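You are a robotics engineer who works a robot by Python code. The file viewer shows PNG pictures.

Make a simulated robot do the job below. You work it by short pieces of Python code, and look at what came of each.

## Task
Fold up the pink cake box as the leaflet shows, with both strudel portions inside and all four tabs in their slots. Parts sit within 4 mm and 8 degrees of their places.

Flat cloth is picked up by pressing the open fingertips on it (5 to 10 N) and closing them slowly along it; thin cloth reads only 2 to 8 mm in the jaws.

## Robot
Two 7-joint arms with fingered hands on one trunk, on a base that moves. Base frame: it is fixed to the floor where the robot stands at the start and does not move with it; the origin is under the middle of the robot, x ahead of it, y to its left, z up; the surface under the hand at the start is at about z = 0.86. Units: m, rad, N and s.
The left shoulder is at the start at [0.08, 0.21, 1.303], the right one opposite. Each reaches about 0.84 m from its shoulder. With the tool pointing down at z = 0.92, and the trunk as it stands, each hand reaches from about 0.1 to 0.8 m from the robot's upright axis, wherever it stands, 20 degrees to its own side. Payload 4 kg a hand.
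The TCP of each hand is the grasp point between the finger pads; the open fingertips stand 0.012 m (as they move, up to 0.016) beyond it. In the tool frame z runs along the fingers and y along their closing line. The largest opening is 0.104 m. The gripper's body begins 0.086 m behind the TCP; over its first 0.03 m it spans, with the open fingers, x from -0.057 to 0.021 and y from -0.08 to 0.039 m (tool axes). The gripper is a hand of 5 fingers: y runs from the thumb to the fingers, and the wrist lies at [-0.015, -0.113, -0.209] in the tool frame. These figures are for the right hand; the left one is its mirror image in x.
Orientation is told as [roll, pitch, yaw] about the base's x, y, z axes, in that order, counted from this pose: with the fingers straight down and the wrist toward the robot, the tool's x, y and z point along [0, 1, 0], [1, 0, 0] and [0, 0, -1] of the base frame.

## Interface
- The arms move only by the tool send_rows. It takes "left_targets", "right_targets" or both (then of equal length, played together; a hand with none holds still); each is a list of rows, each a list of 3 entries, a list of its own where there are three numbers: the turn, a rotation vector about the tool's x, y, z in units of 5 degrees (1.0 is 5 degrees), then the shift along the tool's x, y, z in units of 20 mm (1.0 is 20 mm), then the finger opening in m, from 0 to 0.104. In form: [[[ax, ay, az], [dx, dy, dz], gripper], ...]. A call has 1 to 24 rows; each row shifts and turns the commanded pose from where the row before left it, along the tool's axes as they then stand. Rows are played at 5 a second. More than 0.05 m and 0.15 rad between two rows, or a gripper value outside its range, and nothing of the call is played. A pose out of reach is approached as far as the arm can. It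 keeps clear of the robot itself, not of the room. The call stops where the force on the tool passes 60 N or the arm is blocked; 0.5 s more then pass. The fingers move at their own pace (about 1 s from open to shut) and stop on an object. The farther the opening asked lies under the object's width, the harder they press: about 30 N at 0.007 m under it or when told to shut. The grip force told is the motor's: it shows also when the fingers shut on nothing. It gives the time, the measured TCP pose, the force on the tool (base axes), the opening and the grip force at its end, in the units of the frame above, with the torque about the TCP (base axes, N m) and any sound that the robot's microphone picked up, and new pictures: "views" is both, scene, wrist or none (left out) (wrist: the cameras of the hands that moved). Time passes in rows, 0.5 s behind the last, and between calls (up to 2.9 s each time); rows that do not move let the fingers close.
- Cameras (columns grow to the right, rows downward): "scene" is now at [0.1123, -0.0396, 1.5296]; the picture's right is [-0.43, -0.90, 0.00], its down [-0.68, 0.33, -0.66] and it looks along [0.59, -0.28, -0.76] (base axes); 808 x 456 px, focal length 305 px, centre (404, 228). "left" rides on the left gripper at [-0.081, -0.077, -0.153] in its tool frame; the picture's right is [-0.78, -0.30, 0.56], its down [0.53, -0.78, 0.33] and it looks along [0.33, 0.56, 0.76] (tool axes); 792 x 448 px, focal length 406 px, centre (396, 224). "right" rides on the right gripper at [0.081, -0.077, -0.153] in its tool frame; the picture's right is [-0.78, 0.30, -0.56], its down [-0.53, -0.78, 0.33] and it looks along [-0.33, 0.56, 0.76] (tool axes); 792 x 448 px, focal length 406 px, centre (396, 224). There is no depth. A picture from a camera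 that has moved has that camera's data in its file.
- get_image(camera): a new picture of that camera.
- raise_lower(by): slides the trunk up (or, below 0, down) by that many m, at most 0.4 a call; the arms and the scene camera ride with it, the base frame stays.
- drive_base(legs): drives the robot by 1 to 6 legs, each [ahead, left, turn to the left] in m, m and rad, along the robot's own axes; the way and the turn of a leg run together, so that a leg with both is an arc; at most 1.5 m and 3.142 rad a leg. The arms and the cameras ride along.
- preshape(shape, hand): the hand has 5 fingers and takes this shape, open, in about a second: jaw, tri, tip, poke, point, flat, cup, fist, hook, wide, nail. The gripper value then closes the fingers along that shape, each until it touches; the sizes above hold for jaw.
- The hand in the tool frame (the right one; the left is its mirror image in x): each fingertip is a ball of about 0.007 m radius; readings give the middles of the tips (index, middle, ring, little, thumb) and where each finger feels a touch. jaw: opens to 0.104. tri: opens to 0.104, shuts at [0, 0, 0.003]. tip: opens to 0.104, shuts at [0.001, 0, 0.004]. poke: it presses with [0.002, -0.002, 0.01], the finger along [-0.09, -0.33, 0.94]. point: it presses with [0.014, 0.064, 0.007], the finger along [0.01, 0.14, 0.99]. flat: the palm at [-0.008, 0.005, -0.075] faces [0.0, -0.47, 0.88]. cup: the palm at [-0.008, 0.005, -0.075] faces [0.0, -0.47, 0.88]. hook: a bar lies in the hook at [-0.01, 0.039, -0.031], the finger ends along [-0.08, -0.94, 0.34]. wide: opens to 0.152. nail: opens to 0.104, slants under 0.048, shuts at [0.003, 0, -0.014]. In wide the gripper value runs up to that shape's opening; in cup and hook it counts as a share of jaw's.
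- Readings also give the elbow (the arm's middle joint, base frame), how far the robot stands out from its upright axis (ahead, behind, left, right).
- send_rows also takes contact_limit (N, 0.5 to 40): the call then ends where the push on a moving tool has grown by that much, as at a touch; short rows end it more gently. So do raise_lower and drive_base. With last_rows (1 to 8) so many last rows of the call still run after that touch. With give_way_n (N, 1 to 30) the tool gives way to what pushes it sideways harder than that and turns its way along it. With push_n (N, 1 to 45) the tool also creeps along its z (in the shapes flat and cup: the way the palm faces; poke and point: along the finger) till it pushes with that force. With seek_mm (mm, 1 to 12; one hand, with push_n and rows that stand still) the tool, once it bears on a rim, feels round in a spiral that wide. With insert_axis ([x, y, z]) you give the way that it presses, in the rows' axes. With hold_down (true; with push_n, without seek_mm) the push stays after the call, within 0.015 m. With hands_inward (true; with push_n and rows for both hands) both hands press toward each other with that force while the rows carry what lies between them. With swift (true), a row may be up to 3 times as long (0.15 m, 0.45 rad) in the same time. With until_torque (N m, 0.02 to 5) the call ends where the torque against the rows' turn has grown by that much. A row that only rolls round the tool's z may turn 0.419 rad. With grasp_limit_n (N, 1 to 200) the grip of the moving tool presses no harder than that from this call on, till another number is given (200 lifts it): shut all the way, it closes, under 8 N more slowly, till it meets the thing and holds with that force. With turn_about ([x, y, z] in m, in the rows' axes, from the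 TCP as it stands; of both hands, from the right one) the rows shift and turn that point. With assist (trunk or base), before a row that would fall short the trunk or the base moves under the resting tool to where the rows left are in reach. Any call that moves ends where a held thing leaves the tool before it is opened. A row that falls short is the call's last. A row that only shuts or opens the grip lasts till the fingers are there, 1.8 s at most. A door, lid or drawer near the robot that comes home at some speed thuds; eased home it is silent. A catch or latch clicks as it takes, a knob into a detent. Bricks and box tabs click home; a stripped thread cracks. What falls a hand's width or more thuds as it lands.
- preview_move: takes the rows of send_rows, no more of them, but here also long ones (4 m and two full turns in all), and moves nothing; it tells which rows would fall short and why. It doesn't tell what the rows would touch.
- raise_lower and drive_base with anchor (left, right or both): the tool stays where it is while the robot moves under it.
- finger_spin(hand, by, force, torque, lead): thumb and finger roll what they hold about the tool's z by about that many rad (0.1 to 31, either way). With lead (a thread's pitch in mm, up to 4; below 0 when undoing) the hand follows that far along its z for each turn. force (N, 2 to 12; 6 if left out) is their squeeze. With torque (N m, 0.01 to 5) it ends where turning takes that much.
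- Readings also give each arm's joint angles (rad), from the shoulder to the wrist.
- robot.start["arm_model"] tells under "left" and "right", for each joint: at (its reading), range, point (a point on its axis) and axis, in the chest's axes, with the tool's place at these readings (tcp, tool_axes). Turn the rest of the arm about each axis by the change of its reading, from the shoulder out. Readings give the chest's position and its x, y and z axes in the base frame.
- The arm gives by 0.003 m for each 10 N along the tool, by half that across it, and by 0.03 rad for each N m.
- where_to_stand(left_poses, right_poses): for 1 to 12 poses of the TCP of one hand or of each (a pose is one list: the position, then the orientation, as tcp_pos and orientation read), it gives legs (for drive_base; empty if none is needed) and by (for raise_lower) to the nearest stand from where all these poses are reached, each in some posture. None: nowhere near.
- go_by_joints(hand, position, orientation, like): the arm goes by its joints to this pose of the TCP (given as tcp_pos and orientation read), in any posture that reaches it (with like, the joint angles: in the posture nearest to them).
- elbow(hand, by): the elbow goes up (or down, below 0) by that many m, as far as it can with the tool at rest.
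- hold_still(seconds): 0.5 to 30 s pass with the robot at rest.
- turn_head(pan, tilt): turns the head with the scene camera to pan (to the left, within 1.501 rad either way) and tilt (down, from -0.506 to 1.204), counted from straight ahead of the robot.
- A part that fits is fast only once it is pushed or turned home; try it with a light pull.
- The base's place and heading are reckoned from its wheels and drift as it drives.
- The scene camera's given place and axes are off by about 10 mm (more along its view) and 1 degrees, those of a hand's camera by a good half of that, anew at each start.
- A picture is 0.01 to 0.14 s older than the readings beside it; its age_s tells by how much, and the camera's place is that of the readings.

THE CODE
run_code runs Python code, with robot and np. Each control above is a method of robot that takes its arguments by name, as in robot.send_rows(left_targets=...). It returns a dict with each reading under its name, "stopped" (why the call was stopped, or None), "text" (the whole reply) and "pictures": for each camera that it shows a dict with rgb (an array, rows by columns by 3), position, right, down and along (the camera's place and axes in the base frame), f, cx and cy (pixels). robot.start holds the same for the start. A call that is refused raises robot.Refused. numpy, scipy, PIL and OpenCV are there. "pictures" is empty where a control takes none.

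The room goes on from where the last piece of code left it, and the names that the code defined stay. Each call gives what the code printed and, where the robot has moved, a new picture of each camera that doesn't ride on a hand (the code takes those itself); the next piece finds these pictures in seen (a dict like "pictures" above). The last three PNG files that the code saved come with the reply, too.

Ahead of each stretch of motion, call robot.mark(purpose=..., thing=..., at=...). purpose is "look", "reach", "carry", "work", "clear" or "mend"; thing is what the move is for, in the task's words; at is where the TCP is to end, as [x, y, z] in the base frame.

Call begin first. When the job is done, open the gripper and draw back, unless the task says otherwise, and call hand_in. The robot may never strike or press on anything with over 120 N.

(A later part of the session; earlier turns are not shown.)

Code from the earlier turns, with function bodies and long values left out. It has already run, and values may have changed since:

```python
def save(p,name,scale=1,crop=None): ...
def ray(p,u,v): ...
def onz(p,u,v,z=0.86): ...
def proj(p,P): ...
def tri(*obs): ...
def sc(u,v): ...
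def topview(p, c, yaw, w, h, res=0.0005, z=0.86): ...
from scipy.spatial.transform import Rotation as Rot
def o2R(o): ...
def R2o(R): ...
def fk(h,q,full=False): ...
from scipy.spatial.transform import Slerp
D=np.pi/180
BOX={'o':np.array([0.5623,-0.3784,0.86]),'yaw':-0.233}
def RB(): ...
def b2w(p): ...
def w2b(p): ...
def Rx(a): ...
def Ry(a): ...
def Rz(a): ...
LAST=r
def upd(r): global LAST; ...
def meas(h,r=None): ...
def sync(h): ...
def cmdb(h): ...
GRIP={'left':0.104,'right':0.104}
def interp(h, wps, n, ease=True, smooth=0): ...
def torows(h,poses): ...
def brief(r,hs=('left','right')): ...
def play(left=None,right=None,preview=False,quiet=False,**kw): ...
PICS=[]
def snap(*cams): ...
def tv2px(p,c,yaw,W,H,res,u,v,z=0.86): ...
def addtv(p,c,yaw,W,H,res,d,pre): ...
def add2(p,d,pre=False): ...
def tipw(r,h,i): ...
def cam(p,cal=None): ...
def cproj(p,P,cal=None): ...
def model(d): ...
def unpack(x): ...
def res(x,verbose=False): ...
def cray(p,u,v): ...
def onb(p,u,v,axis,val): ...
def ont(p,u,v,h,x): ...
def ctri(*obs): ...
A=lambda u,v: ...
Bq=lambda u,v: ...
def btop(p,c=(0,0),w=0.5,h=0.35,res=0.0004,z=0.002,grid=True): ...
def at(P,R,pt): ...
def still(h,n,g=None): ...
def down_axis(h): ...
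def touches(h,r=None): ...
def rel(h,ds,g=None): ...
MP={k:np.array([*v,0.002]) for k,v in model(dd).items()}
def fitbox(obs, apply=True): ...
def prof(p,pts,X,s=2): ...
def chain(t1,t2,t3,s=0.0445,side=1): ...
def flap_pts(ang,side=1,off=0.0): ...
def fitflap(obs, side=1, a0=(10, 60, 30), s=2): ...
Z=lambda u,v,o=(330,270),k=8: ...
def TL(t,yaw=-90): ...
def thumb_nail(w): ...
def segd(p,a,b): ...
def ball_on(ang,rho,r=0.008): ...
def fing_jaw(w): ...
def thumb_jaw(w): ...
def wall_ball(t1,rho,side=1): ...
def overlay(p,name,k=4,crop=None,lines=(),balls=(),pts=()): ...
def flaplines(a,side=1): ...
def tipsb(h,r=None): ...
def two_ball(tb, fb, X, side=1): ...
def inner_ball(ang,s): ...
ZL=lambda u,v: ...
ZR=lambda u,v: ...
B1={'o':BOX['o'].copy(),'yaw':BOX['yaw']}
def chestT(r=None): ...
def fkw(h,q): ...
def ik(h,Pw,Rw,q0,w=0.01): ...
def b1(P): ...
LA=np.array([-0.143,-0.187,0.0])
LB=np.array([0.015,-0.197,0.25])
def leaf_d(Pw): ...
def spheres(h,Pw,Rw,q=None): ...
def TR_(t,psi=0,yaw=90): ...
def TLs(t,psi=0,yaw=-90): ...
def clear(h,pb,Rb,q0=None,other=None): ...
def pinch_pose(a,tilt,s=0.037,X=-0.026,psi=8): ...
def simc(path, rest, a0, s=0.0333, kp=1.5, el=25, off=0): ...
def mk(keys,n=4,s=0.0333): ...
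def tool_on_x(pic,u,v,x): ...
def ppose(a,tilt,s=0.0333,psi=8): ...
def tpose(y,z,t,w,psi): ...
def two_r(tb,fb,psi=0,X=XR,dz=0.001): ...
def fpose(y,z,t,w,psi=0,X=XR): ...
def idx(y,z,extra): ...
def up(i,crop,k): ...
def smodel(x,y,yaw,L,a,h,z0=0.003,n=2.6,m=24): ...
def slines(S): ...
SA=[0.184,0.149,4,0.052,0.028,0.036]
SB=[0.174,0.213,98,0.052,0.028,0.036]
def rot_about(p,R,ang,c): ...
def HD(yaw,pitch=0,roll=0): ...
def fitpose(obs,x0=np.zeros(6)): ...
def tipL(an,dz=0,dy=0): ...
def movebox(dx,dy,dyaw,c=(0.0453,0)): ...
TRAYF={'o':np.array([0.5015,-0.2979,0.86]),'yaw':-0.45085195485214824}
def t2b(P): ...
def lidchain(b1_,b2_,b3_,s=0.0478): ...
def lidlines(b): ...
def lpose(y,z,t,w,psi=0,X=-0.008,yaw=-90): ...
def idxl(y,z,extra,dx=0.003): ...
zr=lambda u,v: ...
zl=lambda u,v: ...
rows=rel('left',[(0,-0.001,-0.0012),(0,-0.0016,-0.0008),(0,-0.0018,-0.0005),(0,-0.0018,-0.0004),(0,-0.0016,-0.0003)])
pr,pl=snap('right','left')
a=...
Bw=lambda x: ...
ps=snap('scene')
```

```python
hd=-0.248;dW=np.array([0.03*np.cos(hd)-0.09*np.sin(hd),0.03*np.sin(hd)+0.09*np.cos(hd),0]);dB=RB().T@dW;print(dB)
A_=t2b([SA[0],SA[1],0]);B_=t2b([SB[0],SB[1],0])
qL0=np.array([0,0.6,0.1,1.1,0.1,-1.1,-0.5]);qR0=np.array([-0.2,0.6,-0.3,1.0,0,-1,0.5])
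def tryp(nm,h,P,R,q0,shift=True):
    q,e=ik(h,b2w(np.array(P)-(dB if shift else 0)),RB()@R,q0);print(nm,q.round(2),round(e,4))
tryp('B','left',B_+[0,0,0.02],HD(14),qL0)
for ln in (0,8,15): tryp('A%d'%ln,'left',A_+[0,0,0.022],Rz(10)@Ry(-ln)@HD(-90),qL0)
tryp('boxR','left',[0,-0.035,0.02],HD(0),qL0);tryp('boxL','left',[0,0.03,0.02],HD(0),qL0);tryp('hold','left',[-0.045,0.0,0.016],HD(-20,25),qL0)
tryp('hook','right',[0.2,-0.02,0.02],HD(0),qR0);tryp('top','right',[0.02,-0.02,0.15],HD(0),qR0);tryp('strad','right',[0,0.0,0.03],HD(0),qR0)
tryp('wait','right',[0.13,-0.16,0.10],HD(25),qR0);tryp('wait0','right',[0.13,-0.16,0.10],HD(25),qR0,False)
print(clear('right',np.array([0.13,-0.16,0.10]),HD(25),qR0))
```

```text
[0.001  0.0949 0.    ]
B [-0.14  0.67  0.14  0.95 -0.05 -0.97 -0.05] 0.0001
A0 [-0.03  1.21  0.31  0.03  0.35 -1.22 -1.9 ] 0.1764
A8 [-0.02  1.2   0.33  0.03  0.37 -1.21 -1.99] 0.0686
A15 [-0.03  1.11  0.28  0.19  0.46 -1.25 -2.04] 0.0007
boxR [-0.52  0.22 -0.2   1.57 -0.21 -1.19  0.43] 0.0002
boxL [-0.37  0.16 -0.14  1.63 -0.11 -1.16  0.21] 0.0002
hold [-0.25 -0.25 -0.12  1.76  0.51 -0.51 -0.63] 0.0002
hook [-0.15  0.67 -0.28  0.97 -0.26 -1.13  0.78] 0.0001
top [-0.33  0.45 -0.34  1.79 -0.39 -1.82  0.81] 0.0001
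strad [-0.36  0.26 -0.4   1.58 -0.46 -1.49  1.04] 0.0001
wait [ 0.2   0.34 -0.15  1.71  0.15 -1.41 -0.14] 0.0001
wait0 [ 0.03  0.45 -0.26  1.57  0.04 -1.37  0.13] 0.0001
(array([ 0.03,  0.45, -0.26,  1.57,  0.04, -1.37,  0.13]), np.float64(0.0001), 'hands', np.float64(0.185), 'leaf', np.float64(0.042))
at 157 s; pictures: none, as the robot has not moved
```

```python
import inspect
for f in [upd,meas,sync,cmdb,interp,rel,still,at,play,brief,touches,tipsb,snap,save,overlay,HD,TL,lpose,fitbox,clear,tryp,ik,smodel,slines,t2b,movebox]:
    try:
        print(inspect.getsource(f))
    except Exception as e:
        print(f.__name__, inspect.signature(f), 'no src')
print(SA,SB,TRAYF,BOX)
snap('scene','left','right')
save(PICS['scene'],'s.png',2)
save(PICS['left'],'l.png',2)
save(PICS['right'],'r.png',2)
```

```text
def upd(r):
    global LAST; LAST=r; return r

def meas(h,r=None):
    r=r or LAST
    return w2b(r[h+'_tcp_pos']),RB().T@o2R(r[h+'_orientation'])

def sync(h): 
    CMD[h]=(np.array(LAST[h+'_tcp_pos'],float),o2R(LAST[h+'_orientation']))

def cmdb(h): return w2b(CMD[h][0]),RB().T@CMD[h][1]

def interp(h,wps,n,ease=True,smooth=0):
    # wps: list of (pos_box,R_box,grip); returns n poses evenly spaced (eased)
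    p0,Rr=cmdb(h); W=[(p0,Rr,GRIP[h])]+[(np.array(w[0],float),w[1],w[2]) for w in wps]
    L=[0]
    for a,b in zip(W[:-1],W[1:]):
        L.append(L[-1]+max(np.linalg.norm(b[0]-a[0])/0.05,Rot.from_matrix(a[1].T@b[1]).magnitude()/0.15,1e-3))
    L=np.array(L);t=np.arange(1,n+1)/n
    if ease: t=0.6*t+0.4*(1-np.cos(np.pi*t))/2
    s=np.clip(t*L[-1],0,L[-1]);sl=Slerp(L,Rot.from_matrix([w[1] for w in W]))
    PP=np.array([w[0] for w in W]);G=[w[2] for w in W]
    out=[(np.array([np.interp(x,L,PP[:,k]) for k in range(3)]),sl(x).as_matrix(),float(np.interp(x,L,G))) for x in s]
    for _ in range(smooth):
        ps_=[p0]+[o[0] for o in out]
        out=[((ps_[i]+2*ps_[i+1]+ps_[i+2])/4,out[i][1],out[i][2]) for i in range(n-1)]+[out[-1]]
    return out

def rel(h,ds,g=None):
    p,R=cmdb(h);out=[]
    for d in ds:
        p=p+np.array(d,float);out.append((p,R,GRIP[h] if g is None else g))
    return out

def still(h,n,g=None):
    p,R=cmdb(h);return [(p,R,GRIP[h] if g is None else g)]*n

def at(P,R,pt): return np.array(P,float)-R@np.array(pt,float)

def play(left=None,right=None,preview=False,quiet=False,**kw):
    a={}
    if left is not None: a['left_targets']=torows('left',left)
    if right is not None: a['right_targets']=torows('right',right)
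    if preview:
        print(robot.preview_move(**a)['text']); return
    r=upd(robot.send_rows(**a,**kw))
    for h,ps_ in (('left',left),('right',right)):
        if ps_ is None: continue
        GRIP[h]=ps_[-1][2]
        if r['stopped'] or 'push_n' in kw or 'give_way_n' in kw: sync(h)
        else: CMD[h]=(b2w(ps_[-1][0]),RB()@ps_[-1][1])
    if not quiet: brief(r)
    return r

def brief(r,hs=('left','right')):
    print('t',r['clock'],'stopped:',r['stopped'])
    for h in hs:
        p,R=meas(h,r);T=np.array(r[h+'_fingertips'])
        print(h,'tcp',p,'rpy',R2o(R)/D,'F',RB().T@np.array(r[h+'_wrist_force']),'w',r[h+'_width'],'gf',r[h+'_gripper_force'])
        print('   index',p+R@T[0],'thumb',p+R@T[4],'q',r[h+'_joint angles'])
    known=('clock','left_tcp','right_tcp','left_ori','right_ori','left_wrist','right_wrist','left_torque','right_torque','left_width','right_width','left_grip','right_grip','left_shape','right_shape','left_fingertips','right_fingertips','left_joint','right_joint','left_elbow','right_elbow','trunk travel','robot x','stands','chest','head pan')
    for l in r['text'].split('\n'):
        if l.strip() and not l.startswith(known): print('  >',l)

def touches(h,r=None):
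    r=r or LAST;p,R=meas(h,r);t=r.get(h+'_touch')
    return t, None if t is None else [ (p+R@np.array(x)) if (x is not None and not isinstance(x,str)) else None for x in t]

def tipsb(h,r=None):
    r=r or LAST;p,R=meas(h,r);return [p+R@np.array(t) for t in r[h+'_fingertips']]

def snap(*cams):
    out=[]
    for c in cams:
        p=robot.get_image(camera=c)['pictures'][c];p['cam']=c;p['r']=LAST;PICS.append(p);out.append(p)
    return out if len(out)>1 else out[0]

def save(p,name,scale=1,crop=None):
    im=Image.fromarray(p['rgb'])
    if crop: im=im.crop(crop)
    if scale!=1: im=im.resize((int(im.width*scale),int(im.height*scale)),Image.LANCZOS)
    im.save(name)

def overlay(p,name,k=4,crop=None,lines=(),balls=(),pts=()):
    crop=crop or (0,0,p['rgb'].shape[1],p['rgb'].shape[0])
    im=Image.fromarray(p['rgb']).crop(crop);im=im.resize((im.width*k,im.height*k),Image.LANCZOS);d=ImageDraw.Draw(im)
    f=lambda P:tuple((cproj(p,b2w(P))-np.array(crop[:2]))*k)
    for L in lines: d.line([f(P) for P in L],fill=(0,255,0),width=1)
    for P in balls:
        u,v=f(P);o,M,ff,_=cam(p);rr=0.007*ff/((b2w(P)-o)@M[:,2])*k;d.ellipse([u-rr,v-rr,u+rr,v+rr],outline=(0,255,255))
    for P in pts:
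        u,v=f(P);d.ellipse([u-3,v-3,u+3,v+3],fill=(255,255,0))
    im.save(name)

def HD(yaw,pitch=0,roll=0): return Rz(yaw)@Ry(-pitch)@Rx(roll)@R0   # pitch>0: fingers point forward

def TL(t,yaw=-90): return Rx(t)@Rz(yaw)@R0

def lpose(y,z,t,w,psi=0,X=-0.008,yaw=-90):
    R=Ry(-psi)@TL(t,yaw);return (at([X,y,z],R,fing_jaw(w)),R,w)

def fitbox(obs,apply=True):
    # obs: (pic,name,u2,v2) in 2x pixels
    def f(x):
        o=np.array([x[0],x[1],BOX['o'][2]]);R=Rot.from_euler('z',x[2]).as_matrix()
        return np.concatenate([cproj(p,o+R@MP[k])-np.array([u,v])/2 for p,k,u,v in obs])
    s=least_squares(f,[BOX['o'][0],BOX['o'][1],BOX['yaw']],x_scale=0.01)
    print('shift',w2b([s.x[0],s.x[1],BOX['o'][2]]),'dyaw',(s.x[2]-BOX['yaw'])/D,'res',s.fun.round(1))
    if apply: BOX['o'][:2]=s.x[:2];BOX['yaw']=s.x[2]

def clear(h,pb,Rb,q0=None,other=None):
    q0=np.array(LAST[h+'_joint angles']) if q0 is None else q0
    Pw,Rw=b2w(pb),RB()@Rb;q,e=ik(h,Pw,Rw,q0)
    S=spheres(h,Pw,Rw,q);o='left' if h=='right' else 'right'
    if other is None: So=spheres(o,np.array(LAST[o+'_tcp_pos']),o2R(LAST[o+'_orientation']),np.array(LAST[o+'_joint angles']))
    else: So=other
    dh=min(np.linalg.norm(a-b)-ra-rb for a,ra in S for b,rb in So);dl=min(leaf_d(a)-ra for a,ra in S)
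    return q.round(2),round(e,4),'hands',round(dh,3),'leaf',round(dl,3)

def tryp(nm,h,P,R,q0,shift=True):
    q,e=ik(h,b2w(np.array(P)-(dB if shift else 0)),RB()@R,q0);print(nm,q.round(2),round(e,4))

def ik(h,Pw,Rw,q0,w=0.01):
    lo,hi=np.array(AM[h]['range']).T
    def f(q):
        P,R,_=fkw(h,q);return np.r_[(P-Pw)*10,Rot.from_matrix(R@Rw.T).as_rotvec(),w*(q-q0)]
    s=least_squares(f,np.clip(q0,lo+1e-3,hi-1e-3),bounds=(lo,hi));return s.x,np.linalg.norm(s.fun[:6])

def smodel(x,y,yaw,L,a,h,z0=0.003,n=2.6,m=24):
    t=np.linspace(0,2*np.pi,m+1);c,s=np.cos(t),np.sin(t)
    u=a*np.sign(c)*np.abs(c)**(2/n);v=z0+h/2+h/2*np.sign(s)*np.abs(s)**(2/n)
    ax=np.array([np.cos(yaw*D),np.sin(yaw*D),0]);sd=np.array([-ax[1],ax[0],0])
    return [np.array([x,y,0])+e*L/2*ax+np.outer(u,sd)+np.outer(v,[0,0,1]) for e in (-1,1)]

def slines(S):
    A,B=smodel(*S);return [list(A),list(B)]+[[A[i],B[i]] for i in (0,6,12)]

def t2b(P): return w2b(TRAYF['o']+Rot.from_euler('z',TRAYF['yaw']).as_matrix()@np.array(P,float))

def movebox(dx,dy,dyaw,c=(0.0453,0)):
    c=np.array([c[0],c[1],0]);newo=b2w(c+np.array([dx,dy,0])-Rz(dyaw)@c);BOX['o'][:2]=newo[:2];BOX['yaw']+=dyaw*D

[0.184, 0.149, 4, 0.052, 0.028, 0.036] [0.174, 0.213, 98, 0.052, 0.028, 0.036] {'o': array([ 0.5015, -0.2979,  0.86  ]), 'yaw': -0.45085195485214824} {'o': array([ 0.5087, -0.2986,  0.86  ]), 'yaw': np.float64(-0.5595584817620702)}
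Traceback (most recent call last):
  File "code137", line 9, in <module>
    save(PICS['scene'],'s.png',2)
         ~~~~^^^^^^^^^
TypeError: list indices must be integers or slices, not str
at 157 s; pictures: none, as the robot has not moved
```

```python
ps,pl,pr=PICS[-3:]
save(ps,'s.png',2);save(pl,'l.png',2);save(pr,'r.png',2)
brief(LAST)
print(MP)
```

```text
t 157.1 stopped: None
left tcp [-0.0055  0.0831  0.0502] rpy [  8.6517 -33.9764 -93.4174] F [-0.2886  2.5331  5.9   ] w 0.0096 gf 0.1
   index [-0.0118  0.071   0.0542] thumb [-0.004   0.0931  0.0398] q [0.304, 0.853, -0.031, 0.417, 1.094, -1.948, -2.19]
right tcp [-0.0015 -0.0807  0.0159] rpy [-0.1719  5.5577 96.5754] F [ 0.0326 -0.8056 12.7   ] w 0.0302 gf 0.1
   index [-0.0093 -0.0591  0.0095] thumb [ 0.0003 -0.105   0.0148] q [-0.098, 0.41, -0.279, 1.365, 0.569, -1.449, -0.981]
  > left_touch: [[-0.0067, 0.0074, 0.008], -, -, -, [-0.0002, -0.0072, 0.0055]]
  > right_still pressing with: 12
  > right_touch: [[0.0102, 0.0248, 0.0115], [-0.0074, 0.0221, 0.0116], -, -, -]
  > left joints allow a turn about the tool's z of: [0.349, -3.665]
  > heard: click
{'FL': array([-0.0547,  0.0841,  0.002 ]), 'FR': array([-0.0547, -0.0841,  0.002 ]), 'LRF': array([-0.0432,  0.0841,  0.002 ]), 'RRF': array([-0.0432, -0.0841,  0.002 ]), 'LRB': array([0.0434, 0.0841, 0.002 ]), 'RRB': array([ 0.0434, -0.0841,  0.002 ]), 'LEF': array([-0.0407,  0.1874,  0.002 ]), 'REF': array([-0.0407, -0.1874,  0.002 ]), 'LEB': array([0.0407, 0.1874, 0.002 ]), 'REB': array([ 0.0407, -0.1874,  0.002 ]), 'TL': array([0.2339, 0.0841, 0.002 ]), 'TR': array([ 0.2339, -0.0841,  0.002 ]), 'SL': array([0.    , 0.0698, 0.002 ]), 'SR': array([ 0.    , -0.0698,  0.002 ]), 'SFL': array([-0.0458,  0.0398,  0.002 ]), 'SFR': array([-0.0458, -0.0398,  0.002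 ])}
at 157 s; pictures: s.png, l.png, r.png
```

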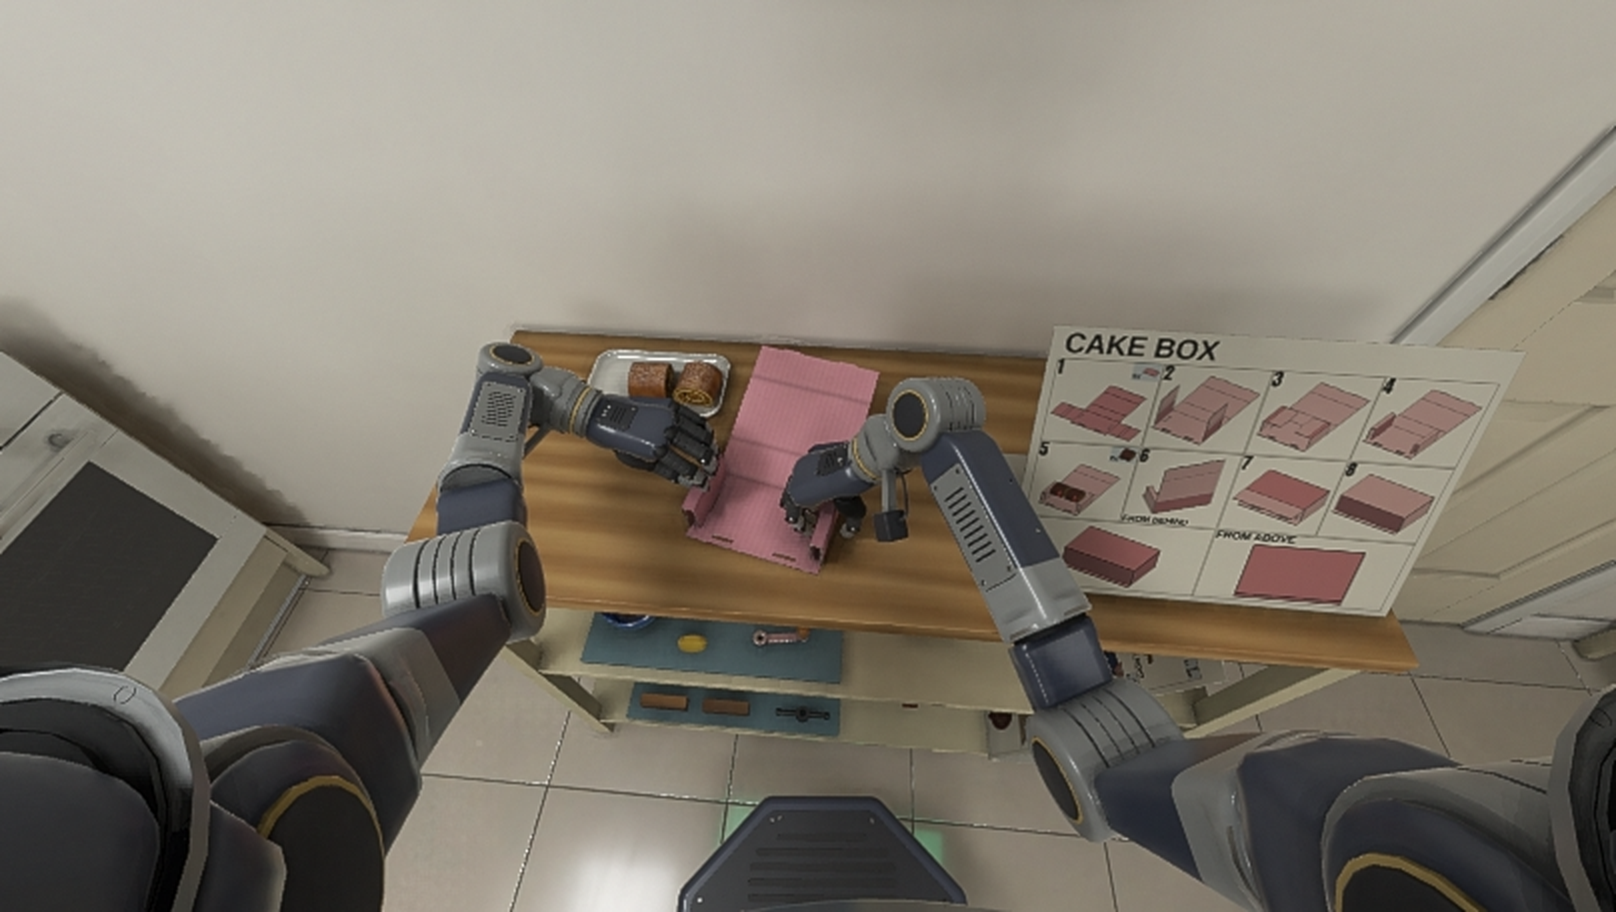

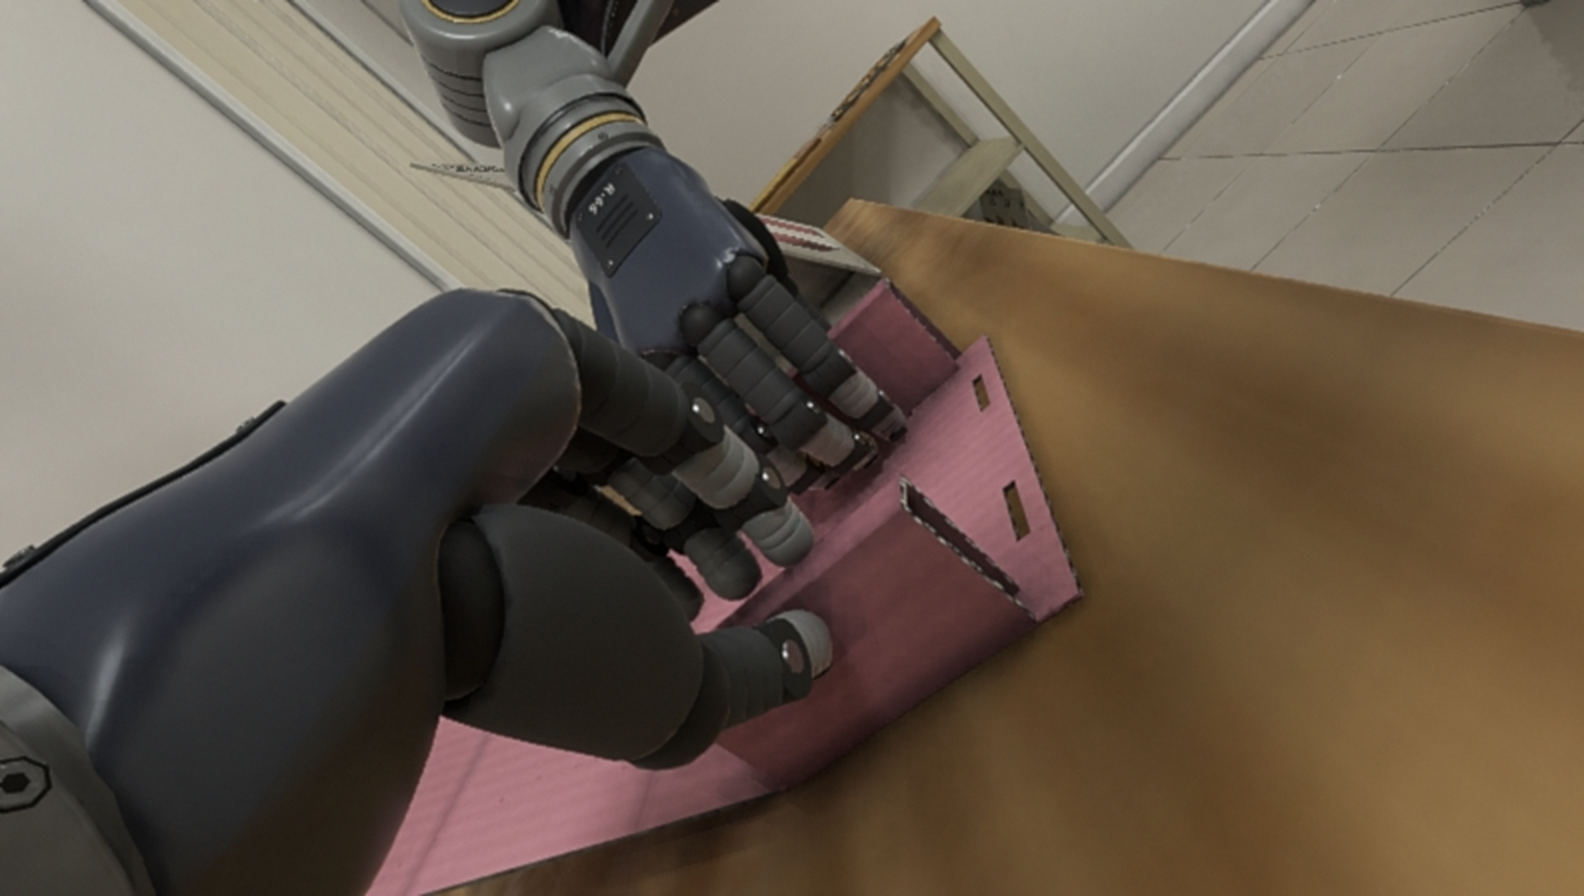

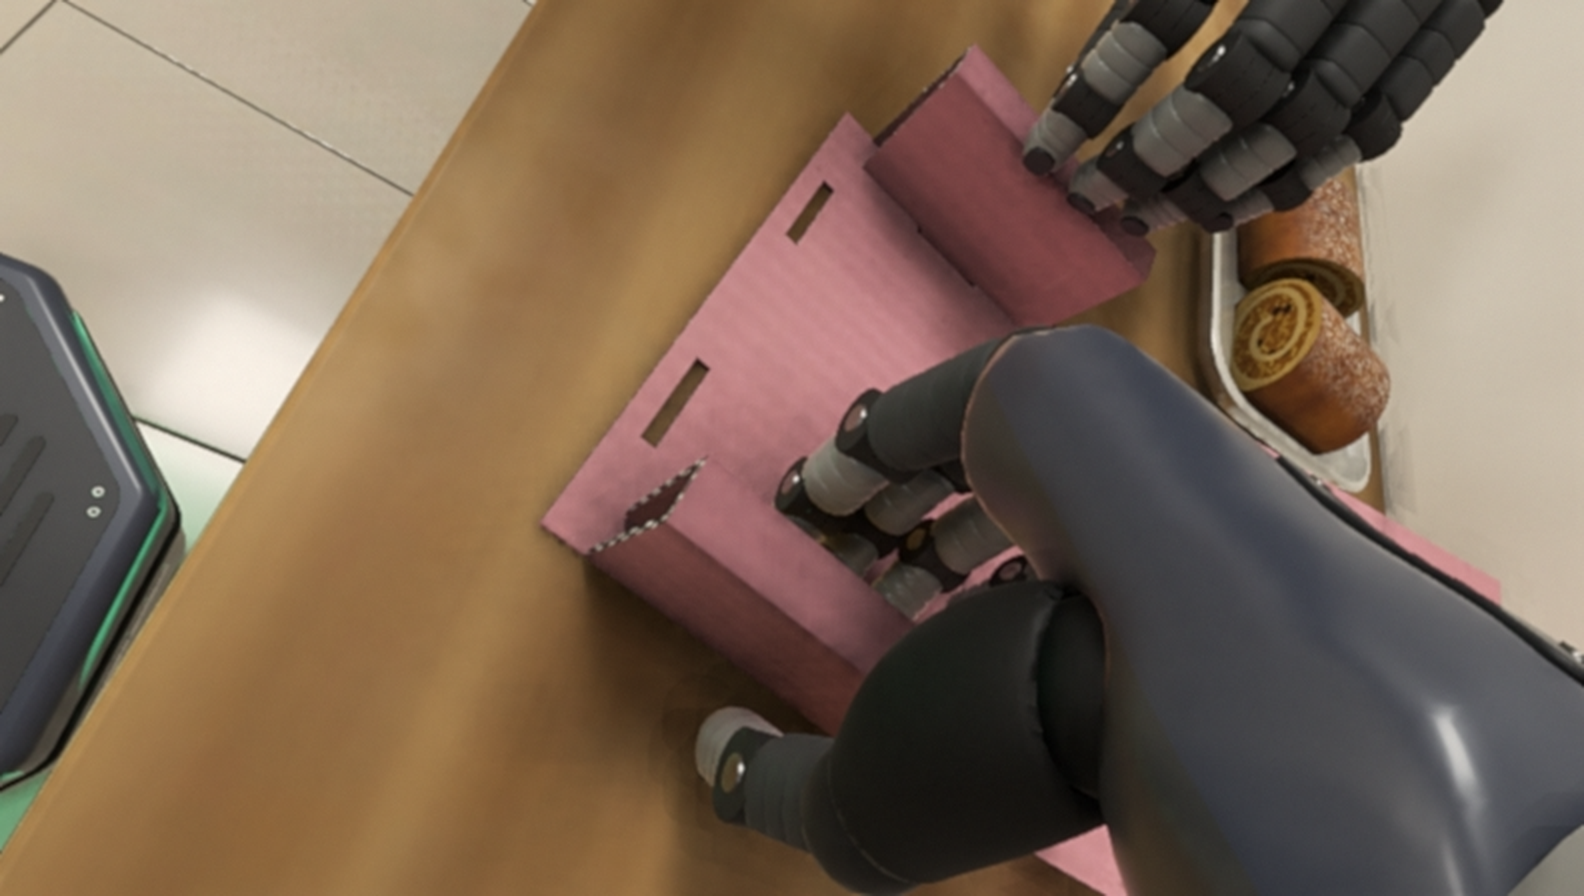

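```python
print(cmdb('left'),GRIP)
robot.mark(purpose='work',thing='left side wall of the cake box',at=b2w(cmdb('left')[0]+[0,-0.0028,0]).tolist())
r=play(left=rel('left',[[0,-0.0014,0.0001],[0,-0.0014,0.0001]]))
pl,pr=snap('left','right')
save(pl,'l.png',4,(400,180,600,340));save(pr,'r.png',4,(400,0,620,180))
```

```text
(array([-0.0069,  0.0829,  0.0483]), array([[ 0.9924, -0.0532,  0.1111],
       [ 0.0179, -0.8301, -0.5573],
       [ 0.1219,  0.555 , -0.8229]])) {'left': 0.01, 'right': 0.032}
t 158.0 stopped: None
left tcp [-0.0047  0.0815  0.0506] rpy [  8.6517 -34.0337 -93.3601] F [-0.1312  4.1657  4.8   ] w 0.0085 gf 0.0
   index [-0.011   0.0694  0.0546] thumb [-0.0032  0.0915  0.0402] q [0.3, 0.841, -0.03, 0.442, 1.096, -1.95, -2.18]
right tcp [-0.0015 -0.0807  0.0158] rpy [-0.1719  5.5577 96.5754] F [ 0.3073  0.0745 12.8   ] w 0.031 gf 0.1
   index [-0.0093 -0.0591  0.0094] thumb [ 0.0003 -0.105   0.0147] q [-0.098, 0.41, -0.279, 1.365, 0.569, -1.449, -0.981]
  > left_touch: [[-0.0058, 0.0083, 0.0081], -, -, -, [-0.0001, -0.0093, 0.0069]]
  > right_still pressing with: 12
  > right_touch: [[0.0096, 0.024, 0.0114], -, -, -, -]
  > left joints allow a turn about the tool's z of: [0.524, -3.665]
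at 158 s; pictures: scene, l.png, r.png
```

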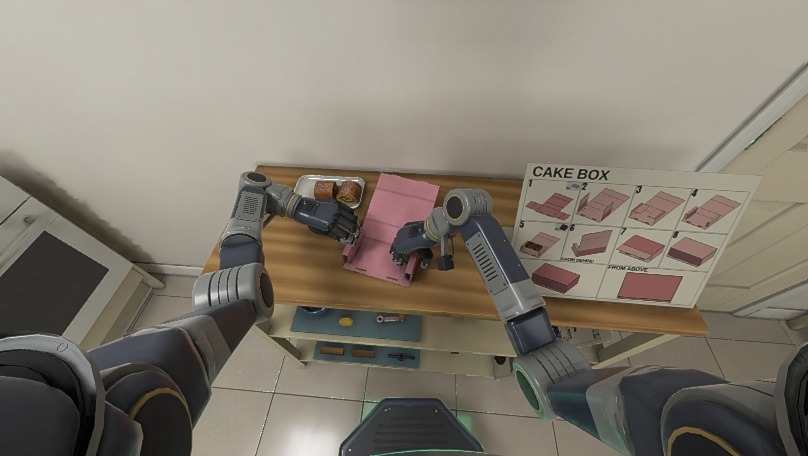

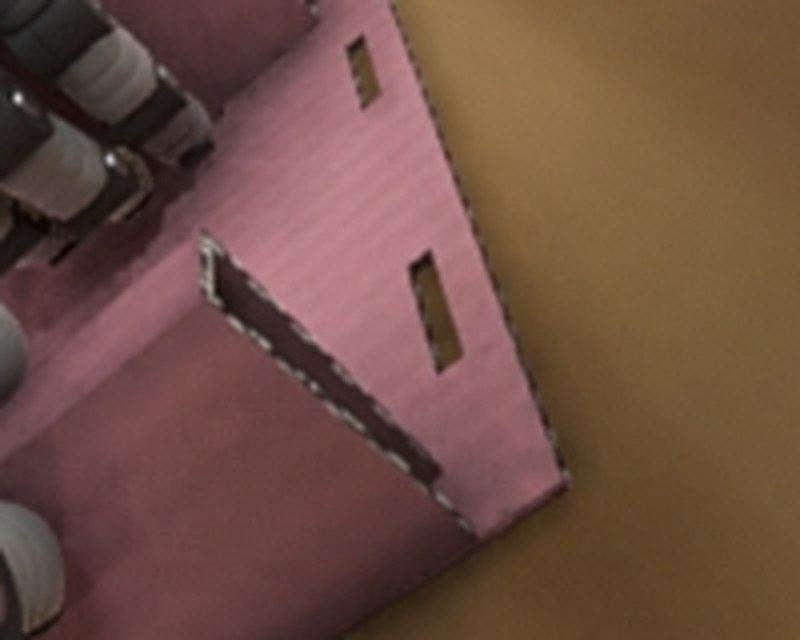

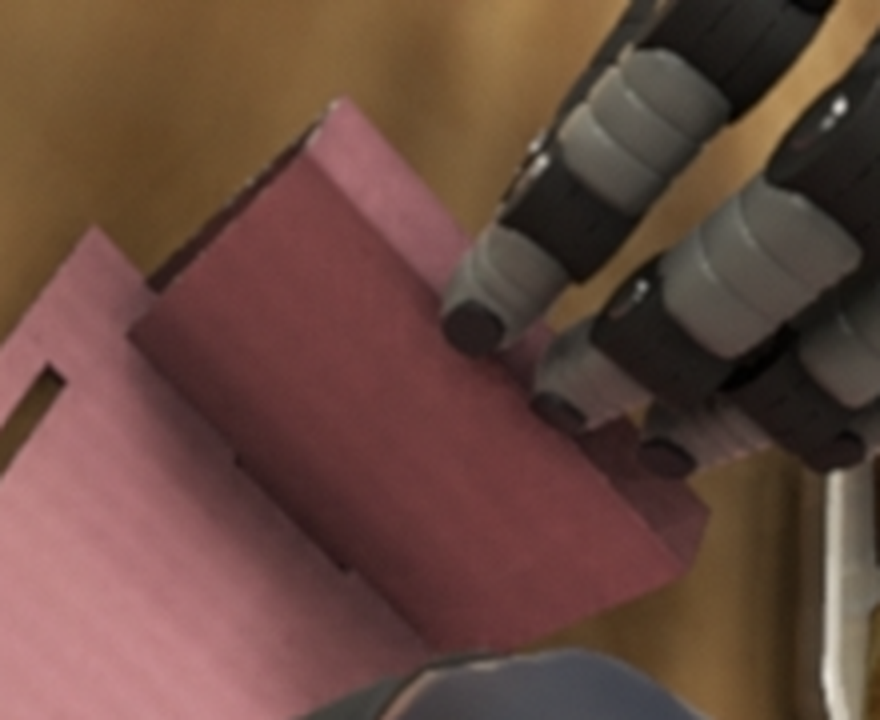

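```python
def wl(a,side=1):
    C=chain(*a,side=side)
    return [[(x,y,z) for y,z in C] for x in (-0.043,0.043)]
overlay(pl,'l.png',8,(430,210,570,330),lines=wl((88,91,89)),pts=[MP['FL'],MP['LRF']])
print({k:(cproj(pl,b2w(v))-[430,210]).round(1)*8 for k,v in flap_pts((88,91,89),1).items()})
```

```text
{'c1f': array([744.8, 855.2]), 'c1b': array([-280. , 1521.6]), 'c2f': array([216.8, 400.8]), 'c2b': array([-787.2, 1184. ]), 'c3f': array([198.4, 259.2]), 'c3b': array([-740.8, 1015.2]), 'ef': array([663.2, 713.6]), 'eb': array([-241.6, 1328.8])}
at 158 s; pictures: l.png
```

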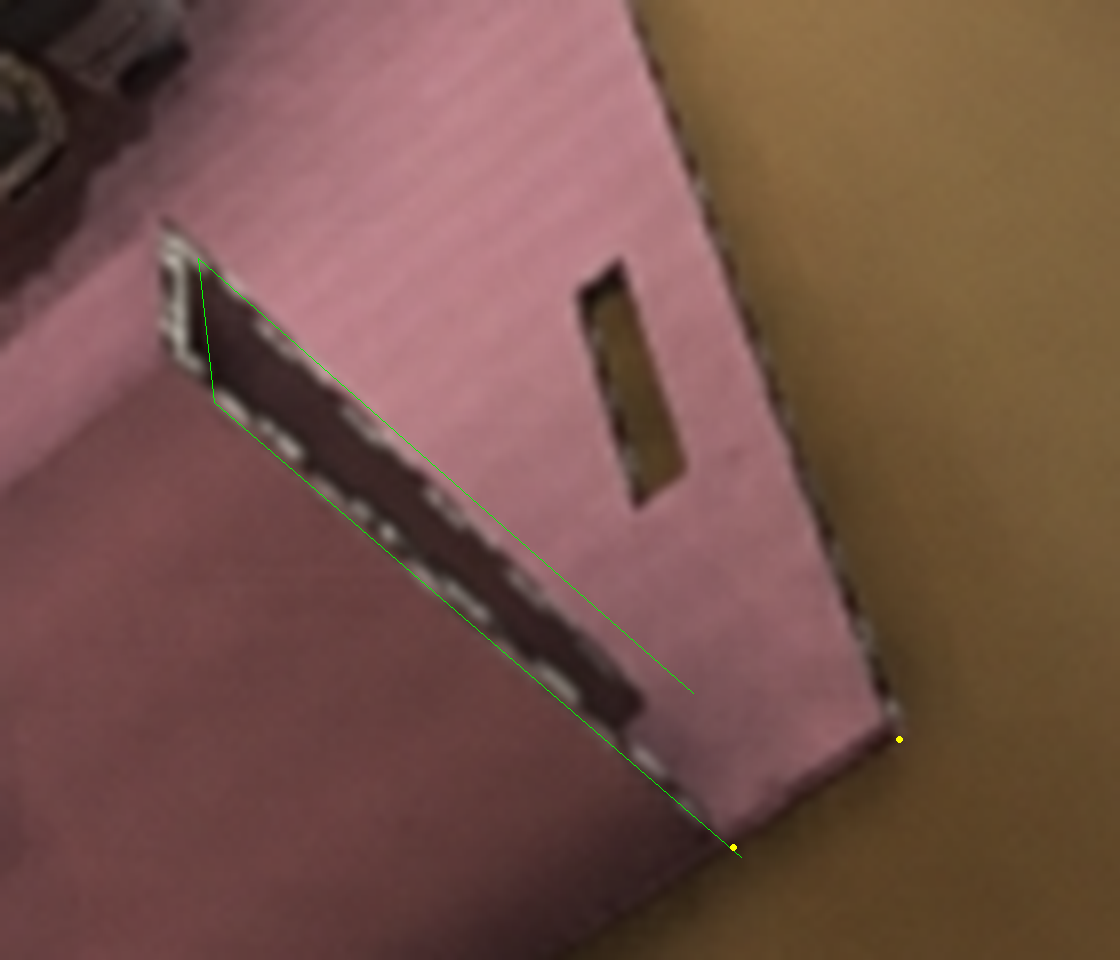

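```python
o=(430,210)
obs=[(pl,[('c2f',*Z(180,352,o)),('c3f',*Z(172,232,o)),('ef',*Z(642,700,o)),('FL',*Z(895,718,o)),('LRF',*Z(722,828,o)),('SFL',*Z(632,383,o))]),
     (pr,[('c2f',2*(400+340/4),2*(98/4)),('c3f',2*(400+308/4),2*(148/4)),('ef',2*(400+130/4),2*(330/4)),('FL',2*(400+95/4),2*(227/4))])]
fitflap(obs,1,(88,91,89))
```

```text
angles [89.5 87.6 94.1] +- [0.8 1.3 1.4] cost 16.3 shifts [array([-0.0006,  0.0011,  0.002 ]), array([-0.0037,  0.    , -0.0001])]
[[0.084, 0.001], [0.0844, 0.0455], [0.0697, 0.0462], [0.0707, 0.0018]]
at 158 s; pictures: none, as the robot has not moved
```

```python
print([l for l in LAST['text'].split('\n') if l.startswith(('trunk','robot x','stands','chest'))])
Ac=t2b([SA[0],SA[1],0]);Bc=t2b([SB[0],SB[1],0]);dy=(TRAYF['yaw']-BOX['yaw'])/D
print(Ac,Bc,SA[2]+dy,SB[2]+dy)
def lean(yaw,l,p=0):  # l>0: fingers tilt toward tool +x (left hand: ring side raised)
    return HD(yaw,p)@Ry(l)
print(lean(-80,20).round(2))
hd=LAST['robot x y heading'] if 'robot x y heading' in LAST else None
print([k for k in LAST.keys()])
for leg in ([0.03,0.09],[0.04,0.10],[0.04,0.12]):
  for dz in (0,-0.05):
    dB=Rz(17.9)@np.array([*leg,dz]);print('leg',leg,dz,dB.round(3))
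    q0=np.array([0.3,0.7,-0.1,0.8,0.3,-1.4,-0.8])
    tryp(' B','left',[Bc[0],Bc[1],0.02],lean(14,0),q0)
    tryp(' A15','left',[Ac[0],Ac[1],0.02],lean(-80,15),np.array(LAST['left_joint angles']))
    tryp(' A20','left',[Ac[0],Ac[1],0.02],lean(-80,20),np.array(LAST['left_joint angles']))
    tryp(' A20up','left',[Ac[0],Ac[1],0.08],lean(-80,20),np.array(LAST['left_joint angles']))
```

```text
['trunk travel left (down, up): [-0.677, 0.163]', 'robot x, y, heading: [0.0217, -0.2542, -0.248]', 'stands out: [0.616, 0.27, 0.406, 0.279]', 'chest position: [0.0238, -0.2535, 1.3021]', 'chest axes: [[0.97, -0.2431, -0.0013], [0.2431, 0.97, -0.001], [0.0015, 0.0006, 1.0]]']
[0.1602 0.1648 0.    ] [0.1434 0.2274 0.    ] 10.22842519746384 104.22842519746384
[[ 0.93  0.17  0.34]
 [ 0.16 -0.98  0.06]
 [ 0.34  0.   -0.94]]
['stopped', 'text', 'clock', 'left_tcp_pos', 'left_orientation', 'left_wrist_force', 'left_torque', 'left_width', 'left_gripper_force', 'left_shape', 'left_fingertips', 'left_touch', 'left_joint angles', 'left_elbow', 'right_tcp_pos', 'right_orientation', 'right_wrist_force', 'right_still pressing with', 'right_torque', 'right_width', 'right_gripper_force', 'right_shape', 'right_fingertips', 'right_touch', 'right_joint angles', 'right_elbow', "left joints allow a turn about the tool's z of", 'trunk travel left (down, up)', 'robot x, y, heading', 'stands out', 'chest position', 'chest axes', 'head pan, tilt', 'pictures']
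leg [0.03, 0.09] 0 [0.001 0.095 0.   ]
 B [-0.04  0.67 -0.06  0.95  0.03 -0.97  0.02] 0.0002
 A15 [ 0.01  1.11 -0.18  0.18  0.89 -1.22 -2.02] 0.0002
 A20 [ 0.04  0.98 -0.16  0.41  0.86 -1.22 -2.  ] 0.0001
 A20up [ 0.05  0.97 -0.15  0.62  0.82 -1.37 -1.86] 0.0001
leg [0.03, 0.09] -0.05 [ 0.001  0.095 -0.05 ]
 B [-0.03  0.71 -0.07  1.06  0.03 -1.12  0.02] 0.0002
 A15 [ 0.04  1.07 -0.18  0.43  0.84 -1.36 -1.86] 0.0001
 A20 [ 0.05  0.97 -0.15  0.59  0.82 -1.35 -1.88] 0.0001
 A20up [ 0.05  1.01 -0.15  0.72  0.8  -1.48 -1.76] 0.0001
leg [0.04, 0.1] 0 [0.007 0.107 0.   ]
 B [-0.05  0.64 -0.07  1.    0.01 -0.99  0.05] 0.0002
 A15 [ 0.01  1.03 -0.18  0.33  0.86 -1.25 -1.94] 0.0001
 A20 [ 0.02  0.92 -0.15  0.51  0.84 -1.24 -1.95] 0.0001
 A20up [ 0.04  0.93 -0.15  0.7   0.8  -1.38 -1.82] 0.0001
leg [0.04, 0.1] -0.05 [ 0.007  0.107 -0.05 ]
 B [-0.05  0.67 -0.08  1.11  0.02 -1.14  0.05] 0.0002
 A15 [ 0.03  1.01 -0.17  0.53  0.82 -1.39 -1.81] 0.0001
 A20 [ 0.03  0.92 -0.15  0.68  0.81 -1.36 -1.84] 0.0001
 A20up [ 0.04  0.97 -0.14  0.8   0.79 -1.49 -1.73] 0.0001
leg [0.04, 0.12] 0 [0.001 0.126 0.   ]
 B [-0.09  0.64 -0.08  0.99 -0.02 -0.99  0.11] 0.0002
 A15 [-0.03  1.03 -0.18  0.32  0.86 -1.23 -1.92] 0.0001
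 A20 [-0.01  0.92 -0.16  0.51  0.84 -1.22 -1.92] 0.0001
 A20up [-0.    0.93 -0.15  0.69  0.8  -1.36 -1.79] 0.0001
leg [0.04, 0.12] -0.05 [ 0.001  0.126 -0.05 ]
 B [-0.08  0.68 -0.09  1.1  -0.01 -1.14  0.1 ] 0.0002
 A15 [-0.01  1.02 -0.17  0.52  0.82 -1.36 -1.79] 0.0001
 A20 [-0.    0.93 -0.15  0.67  0.8  -1.34 -1.81] 0.0001
 A20up [ 0.    0.97 -0.15  0.79  0.79 -1.46 -1.7 ] 0.0001
at 158 s; pictures: none, as the robot has not moved
```

```python
sync('right')
pL,RL=cmdb('left');pR,RR=cmdb('right')
Lp=interp('left',[(pL+[0,0.003,0.022],RL,0.010),(pL+[0.01,0.02,0.05],lean(-80,7,0)@Rx(20) if False else Slerp([0,1],Rot.from_matrix([RL,HD(14)]))(0.12).as_matrix(),0.016),([0.10,0.118,0.115],HD(14),0.08)],17,smooth=0)
Rp=still('right',2)+interp('right',[(pR+[0,0,0.075],RR,0.032),([0.03,-0.12,0.115],HD(70),0.032),([0.13,-0.16,0.10],HD(25),0.032)],15,smooth=0)
q=None;qr=None
for a,b in zip(Lp,Rp):
    cr=clear('right',b[0],b[1],qr);qr=cr[0]
    So=spheres('right',b2w(b[0]),RB()@b[1],qr)
    c=clear('left',a[0],a[1],q,So);q=c[0]
    print(a[0].round(3),round(a[2],3),b[0].round(3),c[1:4],cr[4:],q)
play(left=Lp,right=Rp,preview=True)
```

```text
[-0.006  0.084  0.072] 0.01 [-0.002 -0.081  0.016] (np.float64(0.0), 'hands', np.float64(0.083)) ('leaf', np.float64(0.079)) [ 0.3   0.84 -0.02  0.53  1.11 -1.99 -2.1 ]
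[-0.003  0.091  0.083] 0.013 [-0.002 -0.081  0.016] (np.float64(0.0), 'hands', np.float64(0.091)) ('leaf', np.float64(0.079)) [ 0.31  0.8   0.01  0.64  1.12 -1.97 -1.98]
[0.002 0.098 0.095] 0.015 [-0.002 -0.081  0.038] (np.float64(0.0), 'hands', np.float64(0.095)) ('leaf', np.float64(0.086)) [ 0.32  0.76  0.03  0.75  1.12 -1.95 -1.86]
[0.008 0.101 0.099] 0.019 [-0.002 -0.081  0.064] (np.float64(0.0), 'hands', np.float64(0.094)) ('leaf', np.float64(0.096)) [ 0.31  0.72  0.05  0.85  1.11 -1.89 -1.74]
[0.015 0.102 0.101] 0.024 [-0.001 -0.082  0.091] (np.float64(0.0), 'hands', np.float64(0.087)) ('leaf', np.float64(0.106)) [ 0.3   0.68  0.07  0.95  1.09 -1.82 -1.63]
[0.023 0.104 0.102] 0.029 [ 0.006 -0.09   0.096] (np.float64(0.0), 'hands', np.float64(0.095)) ('leaf', np.float64(0.102)) [ 0.28  0.63  0.08  1.05  1.06 -1.75 -1.51]
[0.031 0.105 0.103] 0.034 [ 0.013 -0.099  0.102] (np.float64(0.0), 'hands', np.float64(0.106)) ('leaf', np.float64(0.101)) [ 0.26  0.59  0.09  1.14  1.01 -1.66 -1.38]
[0.039 0.107 0.105] 0.04 [ 0.021 -0.109  0.108] (np.float64(0.0), 'hands', np.float64(0.119)) ('leaf', np.float64(0.102)) [ 0.23  0.55  0.09  1.23  0.95 -1.58 -1.24]
[0.047 0.108 0.106] 0.045 [ 0.029 -0.119  0.114] (np.float64(0.0), 'hands', np.float64(0.135)) ('leaf', np.float64(0.105)) [ 0.2   0.53  0.09  1.3   0.86 -1.5  -1.1 ]
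[0.055 0.11  0.107] 0.05 [ 0.043 -0.125  0.113] (np.float64(0.0), 'hands', np.float64(0.148)) ('leaf', np.float64(0.097)) [ 0.16  0.51  0.08  1.36  0.76 -1.43 -0.94]
[0.063 0.111 0.109] 0.056 [ 0.059 -0.131  0.111] (np.float64(0.0), 'hands', np.float64(0.162)) ('leaf', np.float64(0.087)) [ 0.13  0.5   0.07  1.41  0.64 -1.37 -0.78]
[0.071 0.113 0.11 ] 0.061 [ 0.073 -0.137  0.109] (np.float64(0.0), 'hands', np.float64(0.148)) ('leaf', np.float64(0.077)) [ 0.09  0.5   0.06  1.43  0.52 -1.33 -0.62]
[0.078 0.114 0.111] 0.065 [ 0.087 -0.143  0.106] (np.float64(0.0), 'hands', np.float64(0.127)) ('leaf', np.float64(0.067)) [ 0.05  0.52  0.04  1.44  0.39 -1.31 -0.47]
[0.085 0.115 0.112] 0.07 [ 0.1   -0.148  0.104] (np.float64(0.0), 'hands', np.float64(0.109)) ('leaf', np.float64(0.059)) [ 0.01  0.54  0.03  1.44  0.27 -1.3  -0.32]
[0.09  0.116 0.113] 0.074 [ 0.112 -0.153  0.103] (np.float64(0.0), 'hands', np.float64(0.095)) ('leaf', np.float64(0.052)) [-0.02  0.56  0.02  1.42  0.16 -1.31 -0.19]
[0.096 0.117 0.114] 0.077 [ 0.122 -0.157  0.101] (np.float64(0.0), 'hands', np.float64(0.084)) ('leaf', np.float64(0.046)) [-0.05  0.59  0.01  1.39  0.07 -1.32 -0.08]
[0.1   0.118 0.115] 0.08 [ 0.13 -0.16  0.1 ] (np.float64(0.0), 'hands', np.float64(0.076)) ('leaf', np.float64(0.042)) [-0.08  0.62 -0.    1.36 -0.01 -1.34  0.01]
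every row is in reach
left fingertips at the last pose, as now bent (base frame): [[0.667, -0.262, 0.971], [0.672, -0.246, 0.971], [0.677, -0.23, 0.975], [0.684, -0.217, 0.986], [0.644, -0.248, 0.972]]
right fingertips at the last pose, as now bent (base frame): [[0.558, -0.502, 0.951], [0.556, -0.518, 0.952], [0.554, -0.535, 0.956], [0.555, -0.549, 0.968], [0.511, -0.502, 0.953]]
at 158 s; pictures: scene
```

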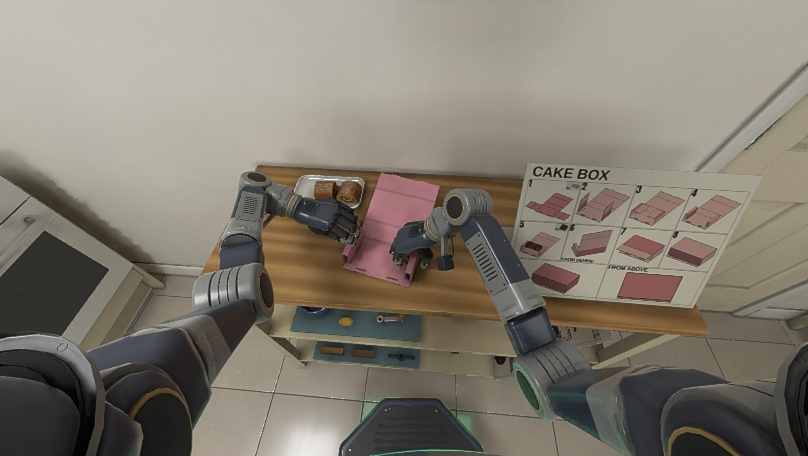

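```python
robot.mark(purpose='reach',thing='strudel portion',at=b2w(Lp[-1][0]).tolist())
r=play(left=Lp,right=Rp)
ps,pl,pr=snap('scene','left','right')
save(ps,'s.png',5,(270,140,510,310));save(pl,'l.png',2);save(pr,'r.png',2)
```

```text
t 162.4 stopped: None
left tcp [0.1015 0.1176 0.1156] rpy [-0.2865 -0.0573 14.1841] F [ 0.149  -0.6147 -0.3   ] w 0.0778 gf 0.2
   index [0.1494 0.1227 0.1114] thumb [0.0554 0.1057 0.1131] q [-0.037, 0.613, -0.058, 1.379, 0.021, -1.342, 0.03]
right tcp [ 0.1308 -0.1611  0.0948] rpy [-0.3438  0.4584 24.8984] F [0.1695 0.1062 0.1   ] w 0.0315 gf 0.1
   index [ 0.1494 -0.1467  0.0904] thumb [ 0.1085 -0.1704  0.0916] q [-0.086, 0.431, -0.117, 1.581, -0.01, -1.372, 0.084]
  > left joints allow a turn about the tool's z of: [1.745, -1.92]
  > right joints allow a turn about the tool's z of: [2.618, -2.443]
at 162 s; pictures: scene, s.png, l.png, r.png
```

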